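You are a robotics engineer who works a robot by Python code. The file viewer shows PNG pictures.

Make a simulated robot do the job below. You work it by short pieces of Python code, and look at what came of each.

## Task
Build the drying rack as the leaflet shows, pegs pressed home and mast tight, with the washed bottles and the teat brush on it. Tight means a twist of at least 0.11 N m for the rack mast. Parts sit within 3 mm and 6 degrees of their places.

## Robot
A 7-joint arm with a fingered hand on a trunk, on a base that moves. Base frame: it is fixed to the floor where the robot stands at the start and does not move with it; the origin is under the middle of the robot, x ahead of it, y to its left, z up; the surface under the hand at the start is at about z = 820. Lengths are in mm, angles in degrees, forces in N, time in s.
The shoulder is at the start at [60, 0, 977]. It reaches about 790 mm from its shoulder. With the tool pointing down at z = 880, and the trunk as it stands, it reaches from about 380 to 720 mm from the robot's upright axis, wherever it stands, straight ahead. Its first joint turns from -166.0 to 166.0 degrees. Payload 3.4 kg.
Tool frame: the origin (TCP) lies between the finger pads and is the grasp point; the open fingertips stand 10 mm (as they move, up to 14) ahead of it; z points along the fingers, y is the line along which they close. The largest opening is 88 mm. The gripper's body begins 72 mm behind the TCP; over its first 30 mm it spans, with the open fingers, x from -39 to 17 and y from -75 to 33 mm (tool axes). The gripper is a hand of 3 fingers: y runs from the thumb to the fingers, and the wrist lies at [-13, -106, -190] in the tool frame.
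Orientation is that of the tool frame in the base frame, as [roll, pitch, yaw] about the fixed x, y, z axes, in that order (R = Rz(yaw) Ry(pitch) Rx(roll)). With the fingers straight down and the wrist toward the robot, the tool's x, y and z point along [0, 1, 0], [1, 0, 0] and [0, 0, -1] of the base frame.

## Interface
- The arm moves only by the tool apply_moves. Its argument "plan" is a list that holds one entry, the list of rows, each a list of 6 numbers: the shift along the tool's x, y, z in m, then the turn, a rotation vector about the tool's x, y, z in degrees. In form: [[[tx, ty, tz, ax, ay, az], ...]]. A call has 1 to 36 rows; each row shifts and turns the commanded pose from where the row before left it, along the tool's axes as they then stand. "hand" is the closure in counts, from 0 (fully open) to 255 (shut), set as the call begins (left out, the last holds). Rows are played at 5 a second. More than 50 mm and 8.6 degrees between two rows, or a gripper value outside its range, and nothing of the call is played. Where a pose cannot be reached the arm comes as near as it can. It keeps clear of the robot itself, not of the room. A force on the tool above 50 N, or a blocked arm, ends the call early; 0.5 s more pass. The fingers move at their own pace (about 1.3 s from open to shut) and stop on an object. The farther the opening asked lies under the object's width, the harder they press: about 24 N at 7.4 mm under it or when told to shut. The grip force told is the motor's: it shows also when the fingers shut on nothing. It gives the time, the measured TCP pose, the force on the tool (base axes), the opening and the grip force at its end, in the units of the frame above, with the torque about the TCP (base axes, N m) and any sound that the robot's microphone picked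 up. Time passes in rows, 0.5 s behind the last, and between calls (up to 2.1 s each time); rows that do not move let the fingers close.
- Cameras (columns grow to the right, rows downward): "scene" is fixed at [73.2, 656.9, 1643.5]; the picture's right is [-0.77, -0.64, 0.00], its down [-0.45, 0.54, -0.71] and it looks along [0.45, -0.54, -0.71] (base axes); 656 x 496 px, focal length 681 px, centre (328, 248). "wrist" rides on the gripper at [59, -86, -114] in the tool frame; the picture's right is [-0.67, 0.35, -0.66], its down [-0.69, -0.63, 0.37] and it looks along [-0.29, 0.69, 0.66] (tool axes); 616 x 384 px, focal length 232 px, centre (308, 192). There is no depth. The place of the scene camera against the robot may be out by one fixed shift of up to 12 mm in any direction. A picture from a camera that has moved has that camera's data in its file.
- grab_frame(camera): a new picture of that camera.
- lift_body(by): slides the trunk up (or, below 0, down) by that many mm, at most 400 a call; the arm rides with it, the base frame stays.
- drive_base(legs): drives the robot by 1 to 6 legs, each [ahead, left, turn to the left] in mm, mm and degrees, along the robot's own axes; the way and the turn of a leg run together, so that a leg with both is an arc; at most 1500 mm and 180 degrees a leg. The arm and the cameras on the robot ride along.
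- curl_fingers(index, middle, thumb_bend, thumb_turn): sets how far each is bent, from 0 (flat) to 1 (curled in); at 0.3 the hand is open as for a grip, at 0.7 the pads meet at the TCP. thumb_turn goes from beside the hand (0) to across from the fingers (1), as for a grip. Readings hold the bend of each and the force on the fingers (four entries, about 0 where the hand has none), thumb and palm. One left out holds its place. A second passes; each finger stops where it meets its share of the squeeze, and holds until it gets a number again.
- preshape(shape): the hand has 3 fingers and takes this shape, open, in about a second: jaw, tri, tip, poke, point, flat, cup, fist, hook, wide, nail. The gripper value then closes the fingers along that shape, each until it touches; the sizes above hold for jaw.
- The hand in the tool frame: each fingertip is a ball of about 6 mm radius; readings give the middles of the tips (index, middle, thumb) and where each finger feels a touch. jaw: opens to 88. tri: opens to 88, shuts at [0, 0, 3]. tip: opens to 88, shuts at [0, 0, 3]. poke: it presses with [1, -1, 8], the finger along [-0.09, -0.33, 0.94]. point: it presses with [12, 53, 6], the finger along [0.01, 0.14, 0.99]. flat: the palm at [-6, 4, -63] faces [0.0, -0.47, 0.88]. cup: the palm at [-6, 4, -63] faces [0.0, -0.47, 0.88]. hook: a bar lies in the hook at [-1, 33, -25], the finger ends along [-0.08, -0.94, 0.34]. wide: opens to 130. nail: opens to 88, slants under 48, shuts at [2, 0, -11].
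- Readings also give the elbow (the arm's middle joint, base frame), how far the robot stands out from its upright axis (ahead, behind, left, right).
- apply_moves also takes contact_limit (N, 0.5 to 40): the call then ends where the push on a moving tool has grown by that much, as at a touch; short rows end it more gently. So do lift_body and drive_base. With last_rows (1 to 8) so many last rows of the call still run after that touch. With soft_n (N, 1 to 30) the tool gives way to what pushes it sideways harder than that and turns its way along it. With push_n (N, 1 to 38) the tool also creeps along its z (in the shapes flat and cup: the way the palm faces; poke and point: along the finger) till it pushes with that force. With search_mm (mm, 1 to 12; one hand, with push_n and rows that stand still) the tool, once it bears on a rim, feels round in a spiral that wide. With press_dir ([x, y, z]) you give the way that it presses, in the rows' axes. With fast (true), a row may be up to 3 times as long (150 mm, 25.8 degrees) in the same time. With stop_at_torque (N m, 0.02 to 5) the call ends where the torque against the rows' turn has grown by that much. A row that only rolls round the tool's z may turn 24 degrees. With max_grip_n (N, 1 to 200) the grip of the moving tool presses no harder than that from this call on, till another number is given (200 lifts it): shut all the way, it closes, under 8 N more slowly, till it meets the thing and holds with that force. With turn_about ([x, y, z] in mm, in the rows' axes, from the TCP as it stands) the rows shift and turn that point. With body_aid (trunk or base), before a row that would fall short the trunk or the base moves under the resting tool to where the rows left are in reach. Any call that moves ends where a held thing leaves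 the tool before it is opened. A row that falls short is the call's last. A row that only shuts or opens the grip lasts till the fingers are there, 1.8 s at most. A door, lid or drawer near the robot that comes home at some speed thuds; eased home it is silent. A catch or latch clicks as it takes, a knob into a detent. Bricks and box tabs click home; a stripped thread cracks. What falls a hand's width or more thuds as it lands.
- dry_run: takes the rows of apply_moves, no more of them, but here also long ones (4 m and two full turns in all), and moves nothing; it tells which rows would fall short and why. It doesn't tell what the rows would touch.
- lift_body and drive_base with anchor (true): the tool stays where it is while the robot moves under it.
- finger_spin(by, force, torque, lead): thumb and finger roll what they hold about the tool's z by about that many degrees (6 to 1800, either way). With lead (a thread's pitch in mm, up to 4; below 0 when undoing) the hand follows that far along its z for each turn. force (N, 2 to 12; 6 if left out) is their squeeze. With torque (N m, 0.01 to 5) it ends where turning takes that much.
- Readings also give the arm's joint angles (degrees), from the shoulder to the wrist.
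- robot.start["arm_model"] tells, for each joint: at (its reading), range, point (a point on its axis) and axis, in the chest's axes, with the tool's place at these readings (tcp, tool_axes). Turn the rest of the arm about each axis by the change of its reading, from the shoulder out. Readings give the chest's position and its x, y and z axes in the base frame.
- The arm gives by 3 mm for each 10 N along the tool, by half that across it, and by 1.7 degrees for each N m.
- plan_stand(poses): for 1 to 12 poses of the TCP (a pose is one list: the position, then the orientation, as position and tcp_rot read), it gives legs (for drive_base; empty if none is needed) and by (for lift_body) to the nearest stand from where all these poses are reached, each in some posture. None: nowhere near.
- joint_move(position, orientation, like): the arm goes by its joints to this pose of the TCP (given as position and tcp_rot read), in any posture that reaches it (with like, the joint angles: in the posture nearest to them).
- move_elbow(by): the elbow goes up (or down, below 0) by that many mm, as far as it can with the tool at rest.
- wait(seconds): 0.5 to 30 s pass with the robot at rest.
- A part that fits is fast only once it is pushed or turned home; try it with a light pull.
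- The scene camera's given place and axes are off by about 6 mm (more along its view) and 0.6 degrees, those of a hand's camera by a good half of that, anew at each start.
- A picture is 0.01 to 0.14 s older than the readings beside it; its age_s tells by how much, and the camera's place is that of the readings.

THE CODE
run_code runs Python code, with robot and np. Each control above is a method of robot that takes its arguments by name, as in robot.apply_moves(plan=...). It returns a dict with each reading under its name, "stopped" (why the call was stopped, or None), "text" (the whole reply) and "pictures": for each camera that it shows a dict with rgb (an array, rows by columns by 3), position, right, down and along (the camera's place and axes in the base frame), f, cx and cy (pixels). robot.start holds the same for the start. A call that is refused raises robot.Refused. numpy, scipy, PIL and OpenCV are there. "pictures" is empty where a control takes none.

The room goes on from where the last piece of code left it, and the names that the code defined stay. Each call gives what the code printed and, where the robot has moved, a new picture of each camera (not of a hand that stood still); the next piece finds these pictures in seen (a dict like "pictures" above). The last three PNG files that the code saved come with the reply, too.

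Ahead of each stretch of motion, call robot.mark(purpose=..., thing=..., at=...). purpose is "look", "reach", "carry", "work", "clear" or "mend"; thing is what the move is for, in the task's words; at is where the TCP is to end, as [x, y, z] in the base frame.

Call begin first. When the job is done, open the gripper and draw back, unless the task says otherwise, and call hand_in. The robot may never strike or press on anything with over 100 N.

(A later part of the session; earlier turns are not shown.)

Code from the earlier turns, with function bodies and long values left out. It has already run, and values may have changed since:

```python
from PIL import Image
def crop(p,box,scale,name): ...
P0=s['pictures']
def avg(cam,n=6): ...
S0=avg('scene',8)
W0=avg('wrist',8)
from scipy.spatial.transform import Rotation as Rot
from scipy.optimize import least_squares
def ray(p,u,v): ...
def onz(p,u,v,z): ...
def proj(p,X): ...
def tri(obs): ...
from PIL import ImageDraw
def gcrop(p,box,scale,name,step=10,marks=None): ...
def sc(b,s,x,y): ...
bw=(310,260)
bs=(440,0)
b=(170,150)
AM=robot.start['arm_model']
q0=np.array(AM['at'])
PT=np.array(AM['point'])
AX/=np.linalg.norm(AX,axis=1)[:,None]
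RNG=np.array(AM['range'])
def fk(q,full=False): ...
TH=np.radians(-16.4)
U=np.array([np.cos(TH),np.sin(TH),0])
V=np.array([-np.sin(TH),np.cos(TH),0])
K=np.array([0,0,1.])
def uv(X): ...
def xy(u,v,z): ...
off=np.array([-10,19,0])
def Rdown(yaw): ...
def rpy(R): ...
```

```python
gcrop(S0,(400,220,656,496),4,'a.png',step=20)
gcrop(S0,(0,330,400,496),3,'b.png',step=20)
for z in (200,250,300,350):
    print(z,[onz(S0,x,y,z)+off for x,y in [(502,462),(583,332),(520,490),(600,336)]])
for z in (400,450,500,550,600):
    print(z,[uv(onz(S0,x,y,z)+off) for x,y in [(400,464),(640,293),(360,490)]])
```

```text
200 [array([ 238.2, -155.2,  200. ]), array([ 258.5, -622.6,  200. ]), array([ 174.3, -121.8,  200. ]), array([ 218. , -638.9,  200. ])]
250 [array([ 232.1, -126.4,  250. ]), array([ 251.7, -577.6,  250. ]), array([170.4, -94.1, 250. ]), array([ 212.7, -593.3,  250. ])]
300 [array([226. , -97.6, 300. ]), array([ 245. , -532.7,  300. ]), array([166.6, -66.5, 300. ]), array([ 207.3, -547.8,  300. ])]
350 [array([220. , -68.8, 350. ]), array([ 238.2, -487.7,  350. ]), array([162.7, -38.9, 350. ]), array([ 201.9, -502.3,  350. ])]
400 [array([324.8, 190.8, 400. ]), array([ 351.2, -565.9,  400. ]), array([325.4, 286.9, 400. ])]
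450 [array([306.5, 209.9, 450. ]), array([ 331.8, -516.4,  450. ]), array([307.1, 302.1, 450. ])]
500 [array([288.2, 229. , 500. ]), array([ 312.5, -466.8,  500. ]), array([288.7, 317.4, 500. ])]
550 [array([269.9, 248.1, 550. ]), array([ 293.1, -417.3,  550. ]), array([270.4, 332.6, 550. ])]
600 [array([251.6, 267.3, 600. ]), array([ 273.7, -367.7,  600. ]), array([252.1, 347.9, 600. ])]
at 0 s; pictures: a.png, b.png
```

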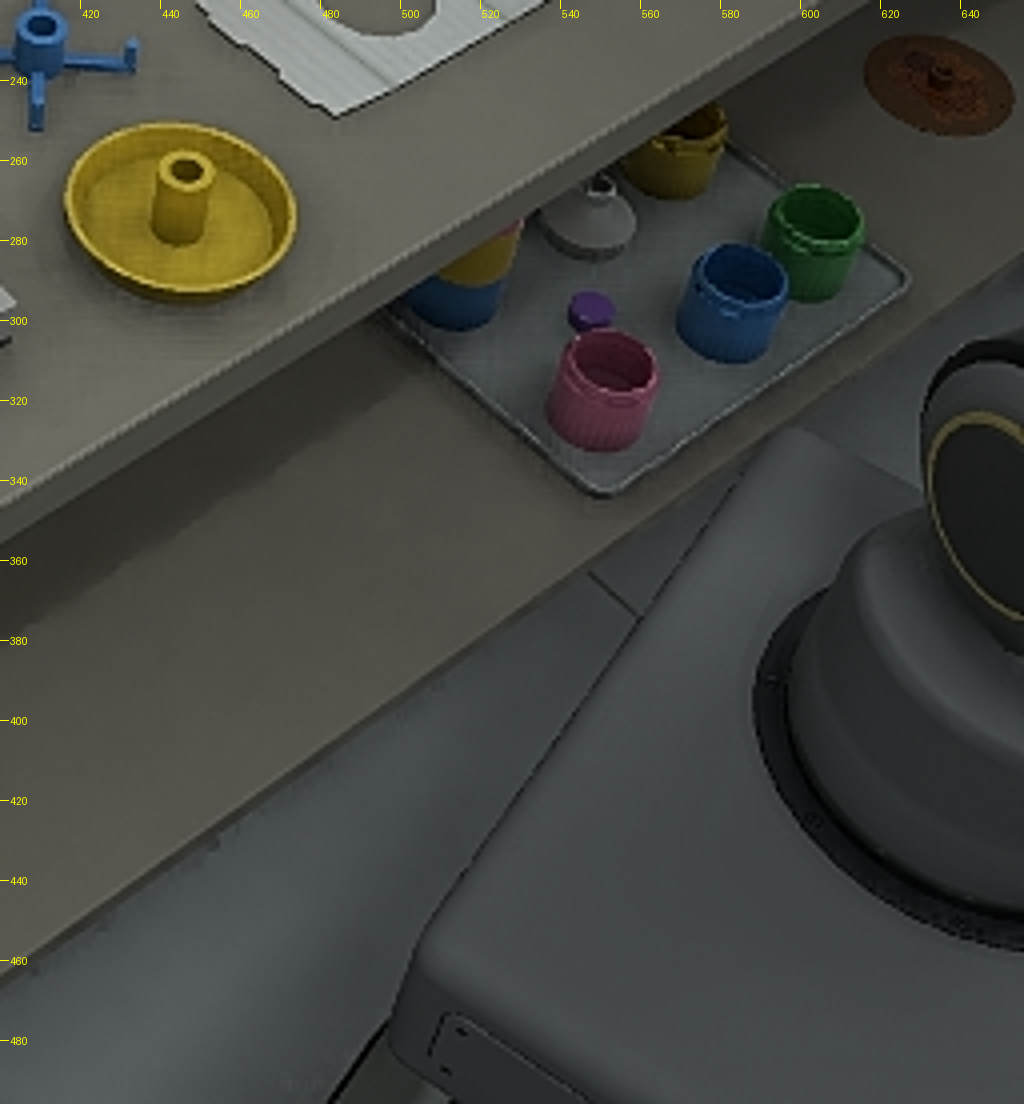

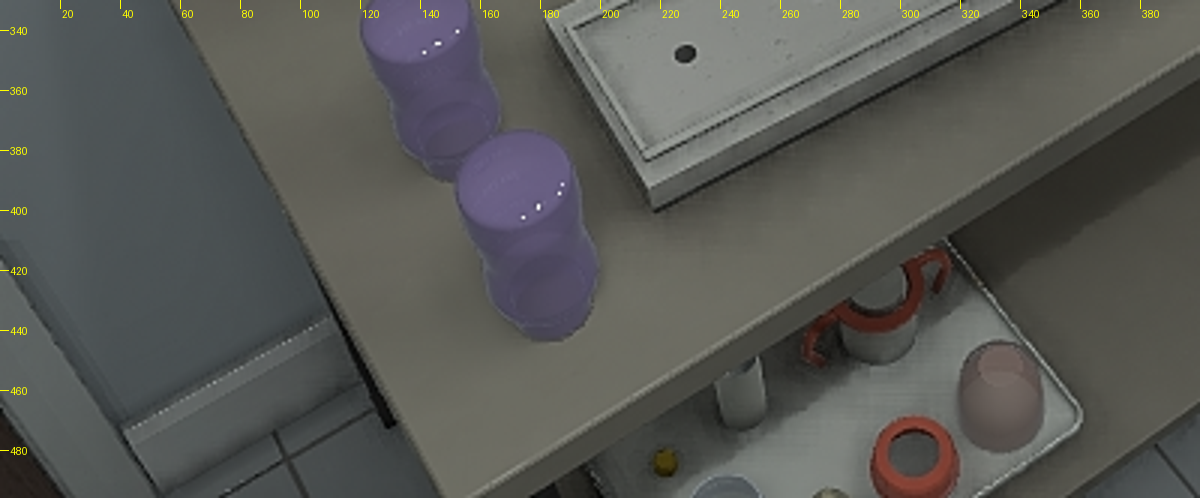

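```python
e1=onz(S0,157,496,820)+off;e2=onz(S0,600,220,820)+off
d=e1-e2;print(e1,e2,np.degrees(np.arctan2(-d[0],d[1])))
TH=np.arctan2(-d[0],d[1]);U=np.array([np.cos(TH),np.sin(TH),0]);V=np.array([-np.sin(TH),np.cos(TH),0])
print(uv(e1),uv(e2))
for z in (725,750,775,800):
    print(z,[onz(S0,x,y,z)+off for x,y in [(505,460),(596,328)]])
def ik(p,R,base,qi,lift=0,w=0.02):
    bx,by,h=base;Rb=Rot.from_euler('z',h,degrees=True).as_matrix()
    pl=Rb.T@(np.array(p)-np.array([bx,by,977.8+lift]));Rl=Rb.T@R
    def f(q):
        a,B=fk(q);return np.r_[a-pl,Rot.from_matrix(B@Rl.T).as_rotvec()*200,(q-qi)*w]
    s=least_squares(f,np.clip(qi,RNG[:,0]+.1,RNG[:,1]-.1),bounds=(RNG[:,0],RNG[:,1]))
    e=f(s.x);pts=fk(s.x,True)[2]
    return s.x,np.linalg.norm(e[:6]),Rb@pts[3]+np.array([bx,by,977.8+lift])
for ub in (0,20,40):
  for vb in (-300,-380,-430):
    b=xy(ub,vb,0);print(ub,vb,ik([567,-615,835],Rdown(-15.4),(b[0],b[1],np.degrees(TH)),q0))
print(uv(np.array([567,-615,835.])))
```

```text
[472.4 518.3 820. ] [ 260.6 -319.4  820. ] -14.192037629809485
[330.9 618.4 820. ] [ 330.9 -245.8  820. ]
725 [array([172.7, 141.5, 725. ]), array([ 174.2, -172.5,  725. ])]
750 [array([169.8, 156.1, 750. ]), array([ 171.1, -149.4,  750. ])]
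775 [array([166.8, 170.6, 775. ]), array([ 168.1, -126.4,  775. ])]
800 [array([163.8, 185.1, 800. ]), array([ 165.1, -103.3,  800. ])]
0 -300 (array([ 13.3,  64.4, -11.5,  39. ,  27.7,  43.1, -28.4]), np.float64(0.03699552423912466), array([ 203. , -426.8, 1060.4]))
0 -380 (array([  2.6,  57.2, -14.1,  52.5,  25.9,  36. , -21.5]), np.float64(0.019109340156003834), array([ 189.7, -459.8, 1091.3]))
0 -430 (array([ -4.4,  55.6, -16.6,  55.8,  24.2,  34. , -15.3]), np.float64(0.018381282929469108), array([ 181.3, -481.4, 1098.2]))
20 -300 (array([ 13.2,  56.7, -10.1,  52.8,  29.1,  37.7, -32.8]), np.float64(0.017043575631222135), array([ 211.2, -424.6, 1093. ]))
20 -380 (array([  2.2,  51.1, -13.1,  63. ,  26.9,  31.7, -24.6]), np.float64(0.013217434410518725), array([ 197.1, -459.1, 1115.4]))
20 -430 (array([ -5.3,  49.9, -16.1,  65.8,  25.1,  29.9, -17.9]), np.float64(0.015217695226297078), array([ 188.7, -480.4, 1120.7]))
40 -300 (array([ 13.8,  50.8,  -8.8,  62.9,  30.3,  33.8, -36.5]), np.float64(0.009848946614022878), array([ 218.5, -425. , 1116.2]))
40 -380 (array([  2.4,  46. , -12.1,  71.8,  27.8,  28.2, -27.3]), np.float64(0.011155742818862427), array([ 204. , -460.2, 1134.8]))
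40 -430 (array([ -5.8,  44.9, -15.5,  74.3,  25.8,  26.4, -20.1]), np.float64(0.014722857605445257), array([ 195.5, -481.2, 1139.1]))
[ 700.5 -457.2  835. ]
at 0 s; pictures: none, as the robot has not moved
```

```python
LOG=[]
def show(r,keys=('stopped','t','position','tcp_rot','contact_force','torque','grip_width','grasp_force','finger forces','fingertips','joint angles','robot x, y, heading','chest position')):
    global LAST
    LAST=r;LOG.append(r)
    skip=('bend','elbow','trunk travel','stands out','chest axes','shape')
    print(' | '.join(l for l in r['text'].split('\n') if not l.startswith(skip)))
def leg_to(u,v,h,cur):
    D=xy(u,v,0)[:2]-np.array(cur[:2]);dh=h-cur[2];a=np.radians(cur[2]+dh/2)
    k=1 if abs(dh)<1e-6 else np.radians(dh/2)/np.sin(np.radians(dh/2))
    return [float(k*(D[0]*np.cos(a)+D[1]*np.sin(a))),float(k*(-D[0]*np.sin(a)+D[1]*np.cos(a))),float(dh)]
lg=leg_to(22,-345,-14.2,(0.4,0.1,0));print(lg)
robot.mark(purpose='reach',thing='green drip mat',at=[567,-615,835])
r=robot.drive_base(legs=[lg]);show(r)
print(uv(np.array(r['chest position'])),uv(np.array(r['position'])),r['stands out'])
```

```text
[-21.20204513643149, -346.1104321386878, -14.2]
t: 2.4 | position: [310.7, -674.9, 1071.3] | tcp_rot: [179.9, 0.0, 75.9] | contact_force: [-0.5, 0.5, -0.7] | torque: [0.01, 0.02, 0.01] | grip_width: 87.5 | grasp_force: 0.1 | finger forces: [0.1, 0.0, 0.1, 0.0, 0.0, 0.1] | fingertips: [[5.7, 48.8, 2.8], [-9.2, 49.6, 3.5], [0.3, -50.2, 1.4]] | joint angles: [31.0, 5.9, -11.1, 85.3, 28.2, 62.5, -49.1] | robot x, y, heading: [-62.7, -342.9, -14.0] | chest position: [-64.1, -342.9, 977.9]
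[  21.9 -348.2  977.9] [ 466.7 -578.1 1071.3] [509.0, 252.0, 254.0, 295.0]
at 2 s; pictures: scene, wrist
```

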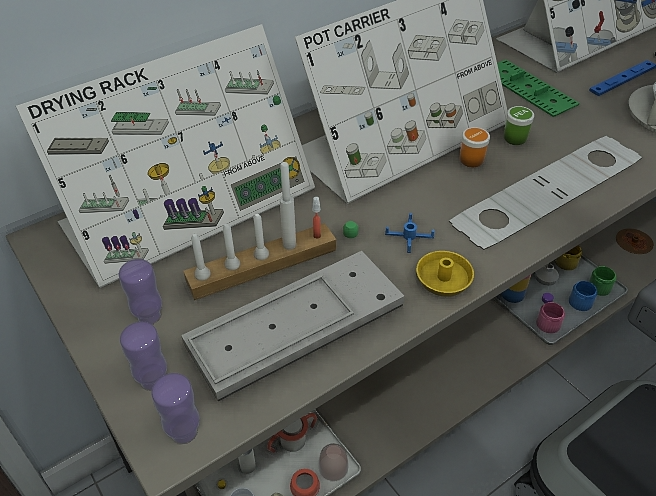

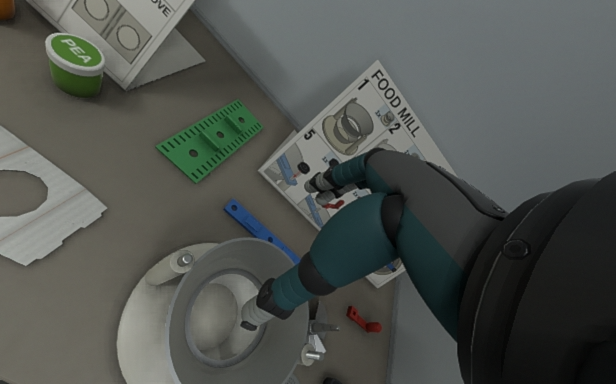

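```python
W1=avg('wrist',6);S1=avg('scene',8)
gcrop(W1,(145,90,275,190),9,'a.png')
gcrop(S1,(490,50,590,125),12,'b.png')
gcrop(W1,(90,190,400,384),4,'c.png',step=20)
print({k:v for k,v in W1.items() if k!='rgb'})
```

```text
{'position': array([ 241.7, -597.6, 1185.6]), 'right': array([ 0.2, -0.7,  0.7]), 'down': array([-0.8, -0.5, -0.4]), 'along': array([ 0.6, -0.4, -0.7]), 'f': 232.4, 'cx': 308.0, 'cy': 192.0, 'age_s': 0.068}
at 2 s; pictures: a.png, b.png, c.png
```

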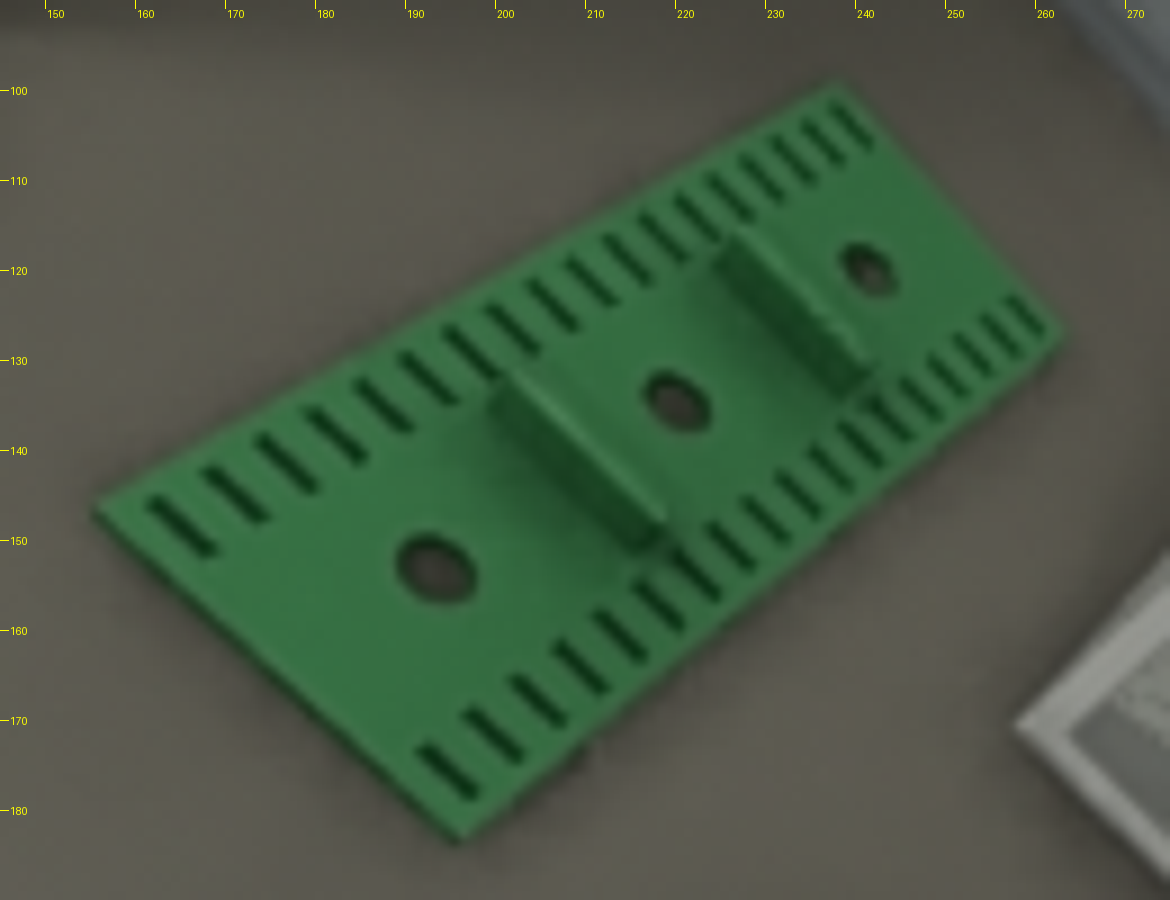

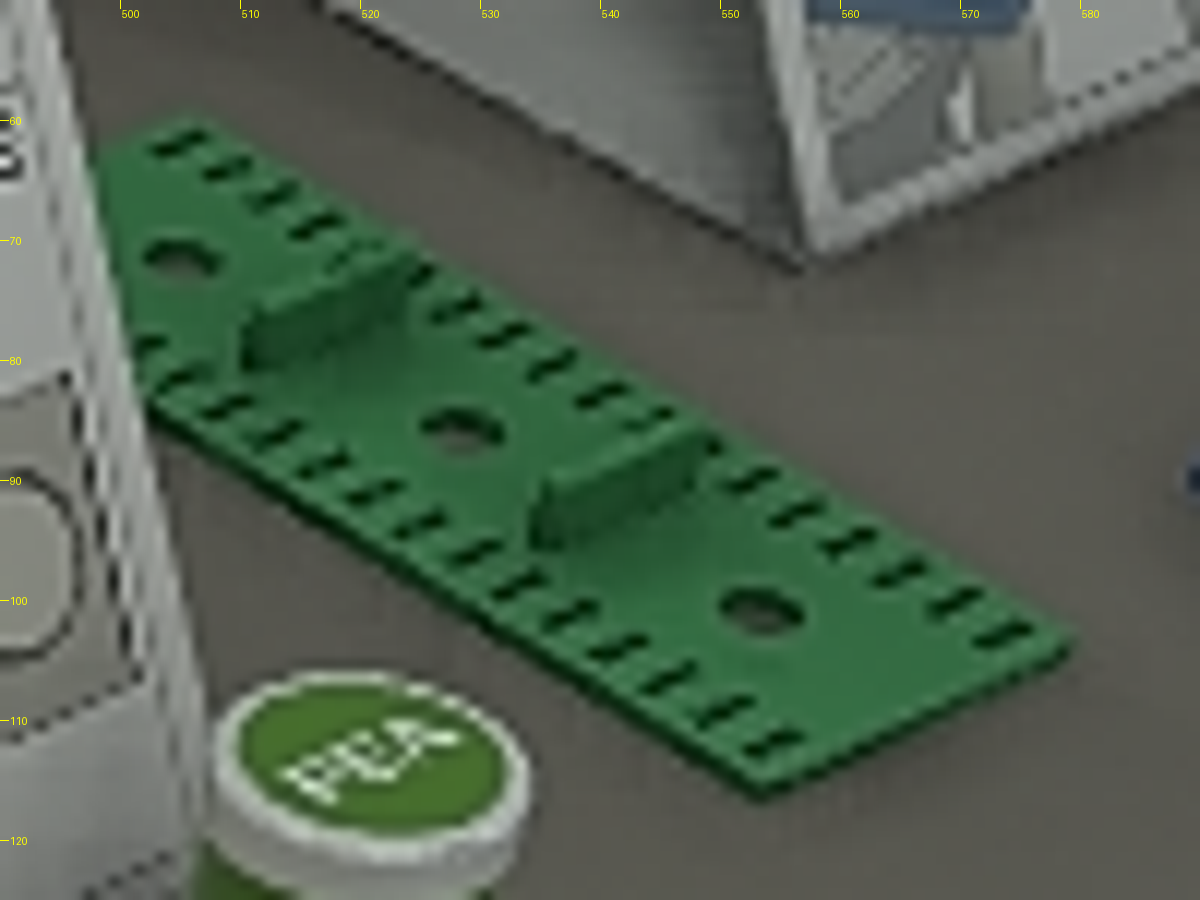

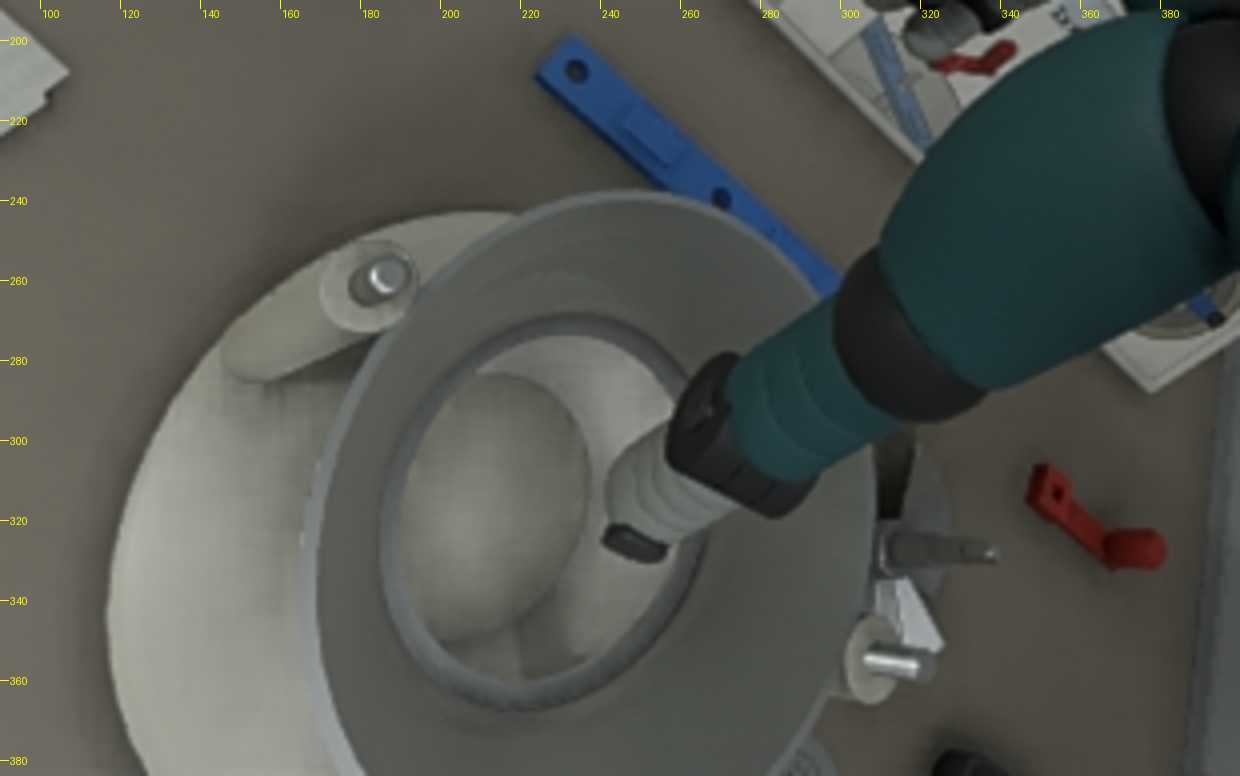

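```python
VW={'S':S1,'W0':W0,'W1':W1}
OBS={}
def ob(name,view,u,v): OBS.setdefault(name,{})[view]=(u,v)
def obs(view,box,s,d):
    for n,(x,y) in d.items(): ob(n,view,box[0]+x/s,box[1]+y/s)
obs('W1',(145,90),9,dict(m1=(436,568),m2=(677,402),m3=(869,270),mNL=(95,506),mNR=(462,838),mFL=(838,78),mFR=(1070,332),l3=(1014,724)))
obs('S',(490,50),12,dict(m1=(762,611),m2=(462,429),m3=(181,258),mNL=(762,786),mNR=(1077,640),mFR=(198,114),l3=(815,255)))
obs('W0',(310,260),9,dict(m1=(410,922),m2=(517,638),m3=(602,408),mNL=(238,944),mFR=(716,408),l3=(733,922)))
obs('S',(100,150),3,dict(crossTop=(930,229),card=(1048,215),tFR=(786,303),blkNR=(708,268),brushTop=(649,146),capTop=(752,224)))
obs('W0',(0,0),2,dict(crossTop=(228,333),card=(281,452),tFR=(119,186),blkNR=(184,151),brushTop=(219,19),capTop=(260,214)))
obs('S',(440,0),6,dict(pea=(486,682),carrot=(215,808),blue1=(950,531),card2=(995,815)))
obs('W0',(0,0),2,dict(pea=(640,636),carrot=(556,520)))
ob('pea','W1',76.5,50); obs('W1',(90,190),4,dict(blue1=(577,70),card2=(69,72)))
ZP={'card':821.5,'card2':821.5}
def corr(p,c):
    B=np.stack([p['right'],p['down'],p['along']],1);u_,_,vt=np.linalg.svd(B);B=u_@vt
    B2=B@Rot.from_rotvec(np.radians(c[3:6])).as_matrix()
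    q=dict(p);q['position']=np.array(p['position'])+B@c[:3];q['right'],q['down'],q['along']=B2.T;return q
CS=np.zeros(6);CW=np.zeros(6);PTS={};EXTRA=[]
def cam(n,cs=None,cw=None):
    return corr(VW[n],(CS if cs is None else cs) if n[0]=='S' else (CW if cw is None else cw))
def bundle(verbose=True):
    global CS,CW
    names=[n for n in OBS if len(OBS[n])>1]
    x0=np.r_[CS,CW,np.concatenate([tri([(cam(v),*OBS[n][v]) for v in OBS[n]])[0] for n in names])]
    def f(x,det=False):
        cs,cw=x[:6],x[6:12];P=dict(zip(names,x[12:].reshape(-1,3)));C={v:cam(v,cs,cw) for v in VW}
        res=[cs[:3]/9,cs[3:]/0.5,cw[:3]/2.5,cw[3:]/0.3];dd={}
        for n in names:
            for v,o in OBS[n].items():
                e=proj(C[v],P[n])-o;res.append(e/0.5);dd[n,v]=e
        for g in EXTRA: res.append(np.atleast_1d(g(P,cs,cw)))
        return dd if det else np.concatenate(res)
    s=least_squares(f,x0,loss='soft_l1',f_scale=2)
    CS,CW=s.x[:6],s.x[6:12];PTS.update(dict(zip(names,s.x[12:].reshape(-1,3))))
    sd=np.sqrt(np.diag(np.linalg.inv(s.jac.T@s.jac)))
    with np.printoptions(precision=2): print('CS',CS,'CW',CW,'sd',sd[:12])
    if verbose:
        dd=f(s.x,True)
        for i,n in enumerate(names):
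            if verbose is True or n in verbose: print(n,PTS[n],'sd',sd[12+3*i:15+3*i],{v:tuple(np.round(dd[n,v],1).tolist()) for v in OBS[n]})
bundle()
```

```text
CS [ 0.68  5.79 -4.77 -0.45 -0.25  0.17] CW [-0.   -0.29  0.08 -0.28  0.18  0.13] sd [5.88 5.21 6.9  0.27 0.28 0.2  2.41 2.43 2.47 0.24 0.27 0.08]
m1 [ 497.1 -599.7  821.7] sd [3.6 3.1 3. ] {'W1': (-0.1, 0.1), 'S': (-0.0, -0.0), 'W0': (0.1, -0.0)}
m2 [ 566.5 -619.7  821.4] sd [3.8 3.3 3.1] {'W1': (0.0, -0.0), 'S': (0.2, 0.1), 'W0': (0.0, -0.1)}
m3 [ 635.9 -639.7  821. ] sd [4.  3.5 3.3] {'W1': (-0.0, 0.0), 'S': (0.1, 0.1), 'W0': (0.1, -0.2)}
mNL [ 472.6 -551.3  820.6] sd [3.5 3.1 2.9] {'W1': (0.1, -0.2), 'S': (-0.1, 0.2), 'W0': (-0.1, 0.2)}
mNR [ 450.1 -628.   820.8] sd [3.6 3.1 3.2] {'W1': (0.0, -0.0), 'S': (0.0, 0.0)}
mFR [ 661.3 -688.2  821.4] sd [4.2 3.6 3.5] {'W1': (-0.2, 0.1), 'S': (-0.5, -0.4), 'W0': (-0.0, 0.5)}
l3 [ 544.  -714.2  822.2] sd [4.  3.4 3.3] {'W1': (0.3, -0.3), 'S': (-0.0, -0.0), 'W0': (-0.4, 0.2)}
crossTop [500.9 -71.6 837.4] sd [3.4 2.9 3.6] {'S': (0.5, 0.4), 'W0': (0.2, -0.4)}
card [ 468.2 -145.6  815.8] sd [3.3 2.8 3.8] {'S': (-0.5, -0.3), 'W0': (-0.2, 0.4)}
tFR [527.7  29.7 841.4] sd [3.4 3.1 3.5] {'S': (-0.2, -0.2), 'W0': (-0.1, 0.2)}
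blkNR [575.7  37.7 843.5] sd [3.6 3.2 3.5] {'S': (0.1, 0.1), 'W0': (0.1, -0.1)}
brushTop [605.6  51.5 927. ] sd [3.6 3.3 3.3] {'S': (-0.2, -0.3), 'W0': (-0.2, 0.2)}
capTop [584.3 -13.1 834.4] sd [3.7 3.1 3.6] {'S': (0.2, 0.2), 'W0': (0.2, -0.2)}
pea [ 496.3 -432.4  878.9] sd [3.2 3.1 2.7] {'S': (-0.1, -0.4), 'W0': (0.0, -0.1), 'W1': (-0.2, 0.2)}
carrot [ 528.7 -321.1  875.2] sd [3.7 3.4 4.1] {'S': (0.4, 0.3), 'W0': (0.2, -0.3)}
blue1 [ 441.9 -699.8  825.1] sd [3.7 3.1 3.4] {'S': (0.1, 0.1), 'W1': (0.0, -0.1)}
card2 [ 358.8 -554.8  819.7] sd [3.2 2.9 3.1] {'S': (0.1, 0.1), 'W1': (0.0, -0.1)}
at 2 s; pictures: none, as the robot has not moved
```

```python
c=cam('W1');mc=PTS['m2'];md=(PTS['m3']-PTS['m1']);md[2]=0;md/=np.linalg.norm(md);mn=np.cross(K,md)
def ml(X): return np.array([(X-mc)@md,(X-mc)@mn,X[2]-mc[2]])
def onplane(p,u,v,P0,n):
    o,d=ray(p,u,v);return o+d*((P0-o)@n)/(d@n)
for nm,x,y in [('r1BL',487,407),('r1BR',645,559),('r2BL',712,262),('r2BR',853,402)]:
    print(nm,ml(onz(c,*sc((145,90),9,x,y),mc[2])))
for nm,x,y,a in [('r1TL',513,379,-39),('r1TR',668,528,-39),('r2TL',735,238,33),('r2TR',874,374,33),('r1TLf',528,365,-33),('r2TLf',748,226,39)]:
    print(nm,ml(onplane(c,*sc((145,90),9,x,y),mc+md*a,md)))
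s=cam('S')
for nm,x,y in [('r1BL',548,550),('r1BR',697,482),('r2BL',257,372),('r2BR',408,312),('r1BLf',530,540)]:
    print(nm,ml(onz(s,*sc((490,50),12,x,y),mc[2])))
for nm,x,y,a in [('r1TL',553,495,-39),('r1TR',705,432,-39),('r2TL',258,322,33),('r2TR',412,258,33)]:
    print(nm,ml(onplane(s,*sc((490,50),12,x,y),mc+md*a,md)))
def box_pts(c0,ex,ey,a,b,z):
    return [c0+ex*i+ey*j+K*k for i in a for j in b for k in z]
mk=box_pts(mc,md,mn,(-39,-33,33,39),(-20,20),(0,12))
gcrop(W1,(145,90,275,190),9,'a.png',marks=proj(c,mk))
gcrop(S1,(490,50,590,125),12,'b.png',marks=proj(s,mk))
ob('stud','W1',187,258)
o,d=ray(c,187,258)
for z in (900,920,940,960):print(uv(onz(c,187,258,z)),uv(onz(c,151,279,828)))
```

```text
r1BL [-36.4  19.3   0. ]
r1BR [-35.8 -21.2   0. ]
r2BL [36.2 19.9  0. ]
r2BR [ 37.8 -21.4   0. ]
r1TL [-39.   17.4  15.3]
r1TR [-39.  -21.3  16.3]
r2TL [33.  18.3 13.6]
r2TR [ 33.  -21.5  15.9]
r1TLf [-33.   18.4  14.1]
r2TLf [39.  19.1 13.1]
r1BL [-36.7  16.5   0. ]
r1BR [-36.4 -22.1   0. ]
r2BL [35.6 17.1  0. ]
r2BR [ 34.5 -20.8   0. ]
r1BLf [-32.6  16.8   0. ]
r1TL [-39.   22.   14.7]
r1TR [-39.  -16.9  13.6]
r2TL [33.  23.  13.8]
r2TR [ 33.  -16.6  13.6]
[ 467.4 -555.3  900. ] [ 445.5 -547.4  828. ]
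[ 461.4 -552.9  920. ] [ 445.5 -547.4  828. ]
[ 455.3 -550.4  940. ] [ 445.5 -547.4  828. ]
[ 449.3 -547.9  960. ] [ 445.5 -547.4  828. ]
at 2 s; pictures: a.png, b.png
```

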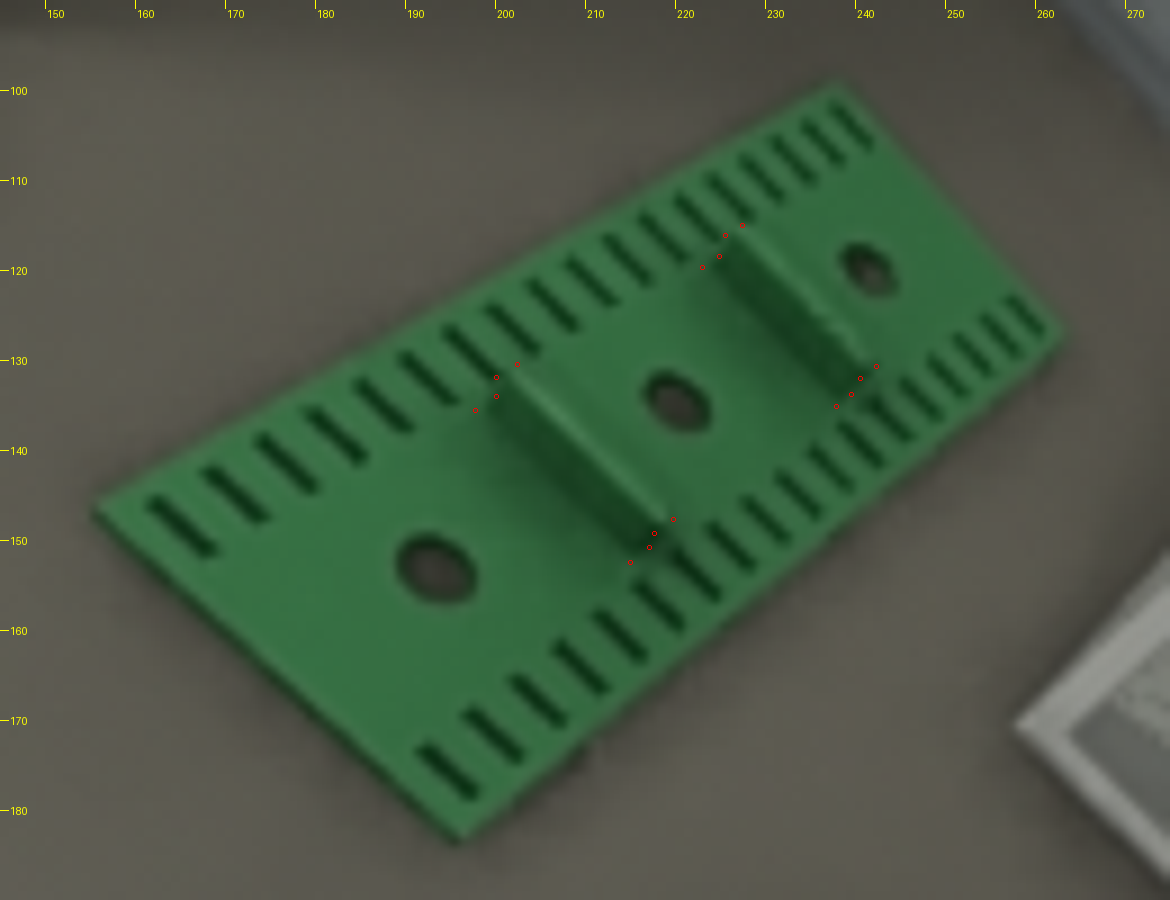

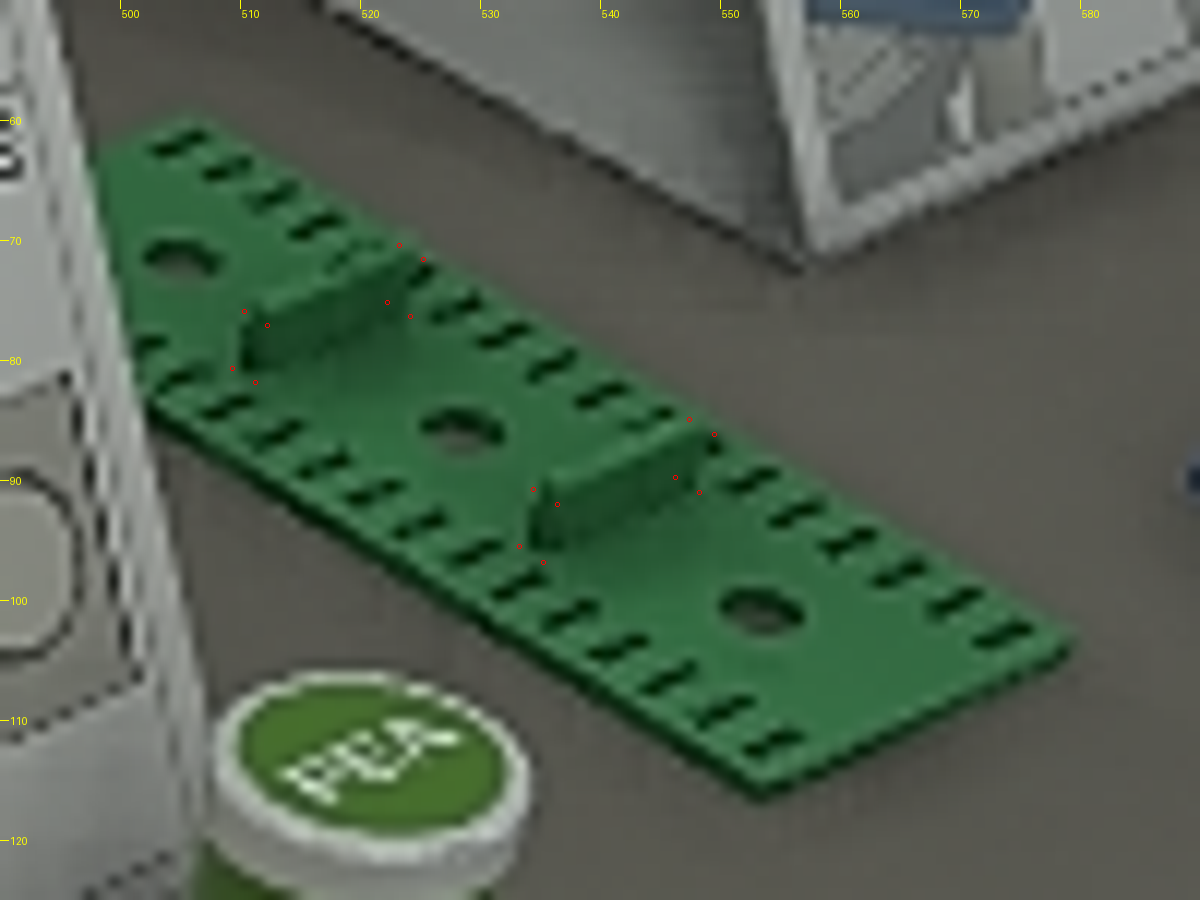

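```python
from scipy.spatial.transform import Slerp
def pose(r=None):
    r=LAST if r is None else r
    return np.array(r['position'],float),Rot.from_euler('xyz',r['tcp_rot'],degrees=True).as_matrix()
def rows_from(seq,start):
    p,R=start;rows=[]
    for p2,R2 in seq:
        rows.append([*(R.T@(p2-p)/1000),*np.degrees(Rot.from_matrix(R.T@R2).as_rotvec())]);p,R=p2,R2
    return [[float(v) for v in r] for r in rows]
def path(wps,start,v=40,w=7.5,acc=14,blend=30,vend=0):
    """smooth path through corner points (rounded by blend mm); v mm/row, w deg/row"""
    P=[start[0]]+[np.array(a,float) for a,_ in wps];Rs=[start[1]]
    for _,R in wps: Rs.append(Rs[-1] if R is None else R)
    seg=[max(np.linalg.norm(P[i+1]-P[i]),np.degrees(Rot.from_matrix(Rs[i].T@Rs[i+1]).magnitude())*v/w,1e-3) for i in range(len(P)-1)]
    s=np.r_[0,np.cumsum(seg)];L=s[-1];P=np.array(P);sl=Slerp(s,Rot.from_matrix(np.array(Rs)))
    def at(t):
        h=min(blend,t,L-t);ts=np.clip(t+np.linspace(-h,h,15),0,L)
        return np.array([np.interp(ts,s,P[:,k]).mean() for k in range(3)]),sl(ts).mean().as_matrix()
    ss=np.linspace(0,L,400);vel=np.minimum(v,np.minimum(np.sqrt(2*acc*ss+4),np.sqrt(2*acc*(L-ss)+4+vend**2)))
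    T=np.r_[0,np.cumsum(np.diff(ss)/(0.5*(vel[1:]+vel[:-1])))];n=max(1,int(np.ceil(T[-1])))
    return [at(float(np.interp(T[-1]*k/n,T,ss))) for k in range(1,n+1)]
def go(wps,v=40,w=7.5,acc=14,blend=30,dry=False,extra=0,start=None,quiet=False,**kw):
    st=pose() if start is None else start
    seq=path(wps,st,v,w,acc,blend);rows=rows_from(seq,st)+[[0.]*6]*extra
    if dry: print(len(rows),robot.dry_run(plan=[rows])['text']);return
    r=robot.apply_moves(plan=[rows],**kw);show(r)
    print('   rows',len(rows),'err',np.array(r['position'])-seq[-1][0]);return r
hm=np.degrees(np.arctan2(md[1],md[0]));print(hm)
Rm=Rdown(hm);tgt=mc+[0,0,55]+mn*0.5
go([(xy(660,-470,960),Rm),(tgt,Rm),(mc+[0,0,10],Rm)],dry=True)
r=go([(xy(670,-470,960),Rm),(tgt,Rm)])
```

```text
-16.06876821470565
13 every row is in reach
fingertips at the last pose, as now bent (base frame): [[615.0, -630.0, 830.0], [612.0, -644.0, 829.0], [519.0, -607.0, 831.0]]
t: 5.6 | position: [565.6, -619.2, 877.2] | tcp_rot: [-180.0, 0.0, 74.1] | contact_force: [0.2, 0.5, 0.8] | torque: [-0.02, 0.01, -0.01] | grip_width: 87.5 | grasp_force: 0.2 | finger forces: [0.1, 0.0, 0.0, 0.0, 0.0, 0.1] | fingertips: [[5.7, 48.8, 2.8], [-9.2, 49.6, 3.5], [0.3, -50.2, 1.4]] | joint angles: [10.8, 49.7, -5.6, 56.6, 17.9, 38.5, -21.7] | joints allow a turn about the tool's z of: [60.0, -30.0] | robot x, y, heading: [-62.6, -342.7, -14.0] | chest position: [-63.6, -343.0, 977.9]
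   rows 12 err [-1.1 -0.   0.8]
at 6 s; pictures: scene, wrist
```

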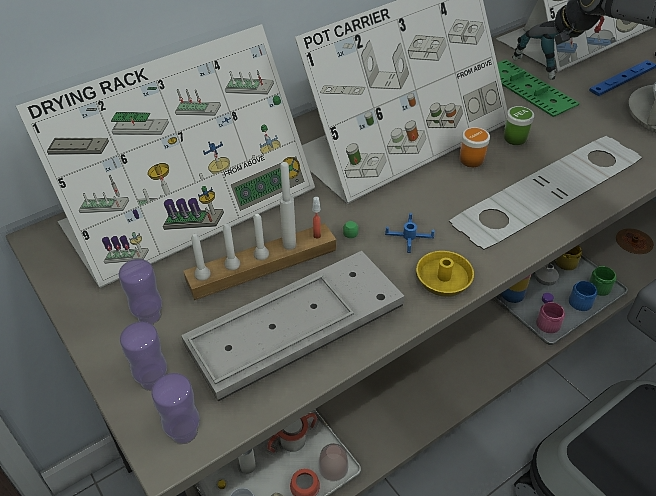

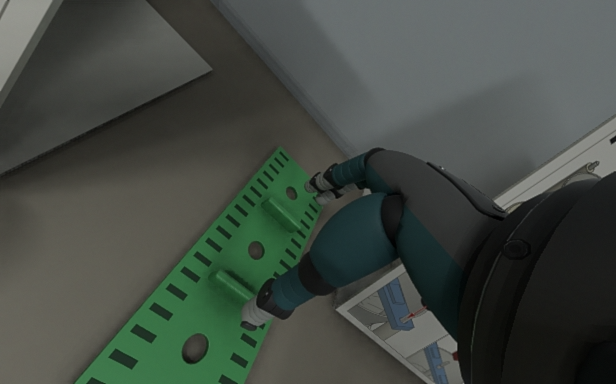

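```python
VW['W2']=avg('wrist',6);S2=avg('scene',6)
def tipsW(r=None):
    r=LAST if r is None else r
    p,R=pose(r);return np.array(r['fingertips'])@R.T+p
c=cam('W2')
gcrop(VW['W2'],(170,135,370,384),5,'a.png',marks=list(proj(c,[PTS[n] for n in ('m1','m2','m3','mFR','l3')]))+list(proj(c,tipsW())))
gcrop(S2,(490,0,610,125),9,'b.png',marks=proj(cam('S'),tipsW()))
```

```text
at 6 s; pictures: a.png, b.png
```

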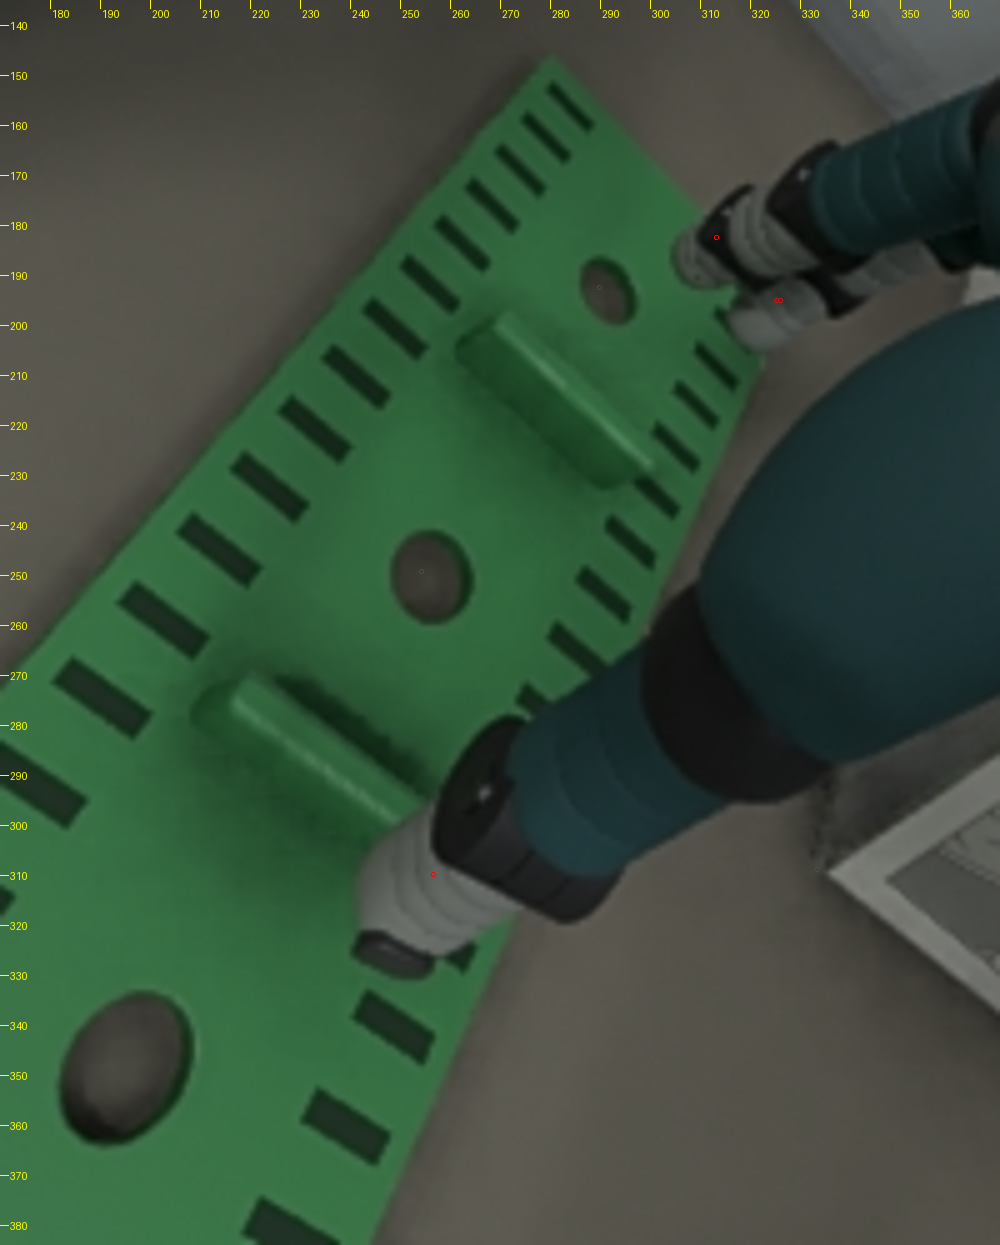

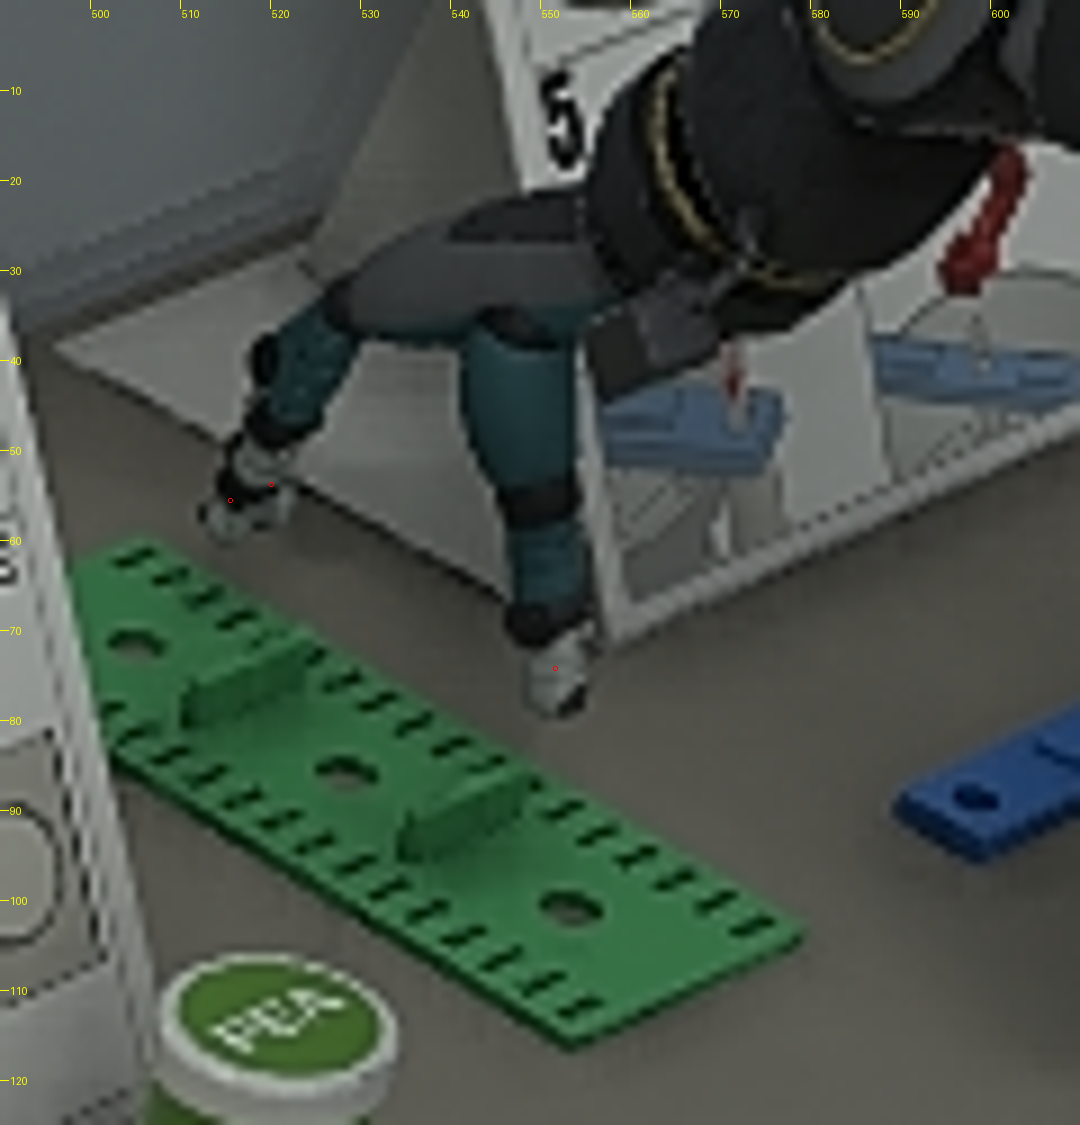

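```python
obs('W2',(170,135),5,dict(m1=(127,1068),m2=(431,577),m3=(608,291),mFL=(553,53),l3=(826,873)))
bundle(['m1','m2','m3','mFL','mFR','l3','card','card2','tFR'])
```

```text
CS [-0.64  6.68 -2.42 -0.31 -0.13  0.24] CW [ 0.11  0.12 -0.27 -0.37  0.42  0.15] sd [5.68 4.9  6.2  0.22 0.22 0.18 2.33 2.4  2.36 0.09 0.08 0.07]
m1 [ 496.6 -602.   822.9] sd [2.3 2.3 2.7] {'W1': (0.1, 0.1), 'S': (-0.1, -0.0), 'W0': (0.1, -0.2), 'W2': (-0.1, 0.0)}
m2 [ 565.5 -621.9  823. ] sd [2.5 2.5 2.8] {'W1': (0.0, 0.0), 'S': (0.3, 0.1), 'W0': (-0.0, -0.0), 'W2': (-0.0, -0.1)}
m3 [ 635.  -642.2  822.6] sd [2.7 2.7 2.8] {'W1': (0.1, 0.0), 'S': (0.2, 0.1), 'W0': (0.1, -0.1), 'W2': (-0.0, -0.0)}
mFL [ 680.8 -614.1  824.8] sd [4.1 2.9 3.9] {'W1': (0.0, -0.0), 'W2': (-0.0, 0.0)}
mFR [ 660.2 -690.5  823.3] sd [2.9 3.  2.9] {'W1': (-0.2, 0.1), 'S': (-0.5, -0.4), 'W0': (-0.1, 0.5)}
l3 [ 542.8 -716.1  824.2] sd [2.4 2.8 2.8] {'W1': (0.3, -0.3), 'S': (0.1, -0.0), 'W0': (-0.4, 0.2), 'W2': (-0.0, -0.0)}
card [ 468.3 -147.3  816.8] sd [2.5 2.4 3.6] {'S': (-0.5, -0.3), 'W0': (-0.2, 0.4)}
tFR [528.2  27.6 841.9] sd [2.7 2.5 3.5] {'S': (-0.2, -0.2), 'W0': (-0.1, 0.2)}
card2 [ 358.5 -556.6  820.9] sd [2.5 2.3 2.8] {'S': (0.1, 0.1), 'W1': (0.0, -0.1)}
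at 6 s; pictures: none, as the robot has not moved
```

```python
mc=PTS['m2'].copy();md=(PTS['m3']-PTS['m1']);md[2]=0;md/=np.linalg.norm(md);mn=np.cross(K,md)
Rm=Rdown(np.degrees(np.arctan2(md[1],md[0])))
g=mc+mn*0.7;st=pose()
seq=path([([g[0],g[1],848],Rm),([g[0],g[1],829],Rm)],st,v=5,acc=3,blend=5)
rows=rows_from(seq,st)+[[0,0,-0.0015,0,0,0]]
r=robot.apply_moves(plan=[rows],contact_limit=3,last_rows=1);show(r)
```

```text
t: 8.4 | position: [567.4, -622.2, 834.7] | tcp_rot: [-179.9, 0.0, 73.7] | contact_force: [0.2, -0.1, -0.1] | torque: [0.01, 0.02, -0.03] | grip_width: 87.6 | grasp_force: 0.1 | finger forces: [0.1, 0.1, 0.0, 0.0, 0.1, 0.0] | fingertips: [[5.7, 48.8, 2.8], [-9.2, 49.6, 3.5], [0.3, -50.2, 1.4]] | joint angles: [11.4, 52.8, -4.5, 58.8, 18.4, 33.1, -22.8] | joints allow a turn about the tool's z of: [60.0, -30.0] | robot x, y, heading: [-62.6, -342.7, -14.0] | chest position: [-63.6, -343.1, 977.9] | stopped in row 12: the force on the tool changed by as much as was asked; the commanded pose now lies on the row's line, as far along as the tool got
at 8 s; pictures: scene, wrist
```

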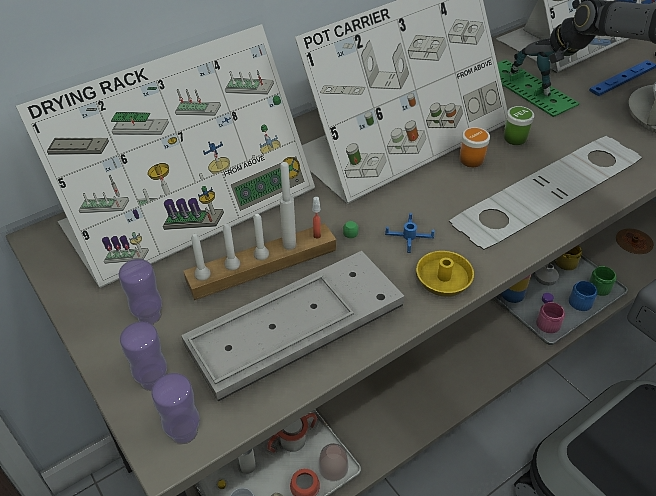

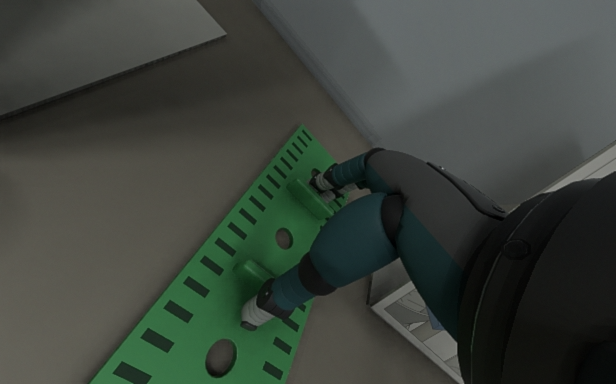

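```python
def camB(p): 
    B=np.stack([p['right'],p['down'],p['along']],1);u_,_,vt=np.linalg.svd(B);return u_@vt
p_,R_=pose(robot.start);MR=R_.T@camB(P0['wrist']);MP=R_.T@(P0['wrist']['position']-p_);print(MP,MR)
def pose_of(p):
    R=camB(p)@MR.T;return np.array(p['position'])-R@MP,R
def now():
    return pose_of(robot.grab_frame(camera='wrist')['pictures']['wrist'])
print(pose_of(VW['W2'])[0],pose_of(W1)[0],now()[0],rpy(now()[1]))
VW['W3']=avg('wrist',4)
r=robot.apply_moves(plan=[[[0.]*6]],hand=255,max_grip_n=15);show(r)
```

```text
[  56.9  -85.3 -113.6] [[-0.7 -0.7 -0.3]
 [ 0.3 -0.6  0.7]
 [-0.7  0.4  0.7]]
[ 566.1 -619.9  876.2] [ 310.4 -673.9 1072.1] [ 566.9 -620.   835.3] [np.float64(-179.83872938493514), np.float64(0.032937697210545104), np.float64(73.53652043406451)]
t: 9.4 | position: [567.1, -622.6, 834.8] | tcp_rot: [180.0, 0.0, 73.7] | contact_force: [-1.1, 0.4, 1.3] | mean force: [0.08, -0.17, 0.35] | torque: [0.0, -0.05, 0.02] | grip_width: 74.6 | grasp_force: 14.9 | finger forces: [2.3, 3.2, 0.0, 0.1, 3.9, 0.1] | fingertips: [[5.1, 42.7, 3.3], [-9.0, 42.9, 2.4], [0.1, -46.0, 1.8]] | touch: [[4.7, 38.6, -0.7], [-9.4, 40.4, 6.0], [0.6, -40.7, -6.4]] | joint angles: [11.5, 52.8, -4.4, 59.0, 18.5, 33.0, -23.0] | joints allow a turn about the tool's z of: [60.0, -30.0] | robot x, y, heading: [-62.6, -342.7, -14.0] | chest position: [-63.7, -343.0, 977.9]
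at 9 s; pictures: scene, wrist
```

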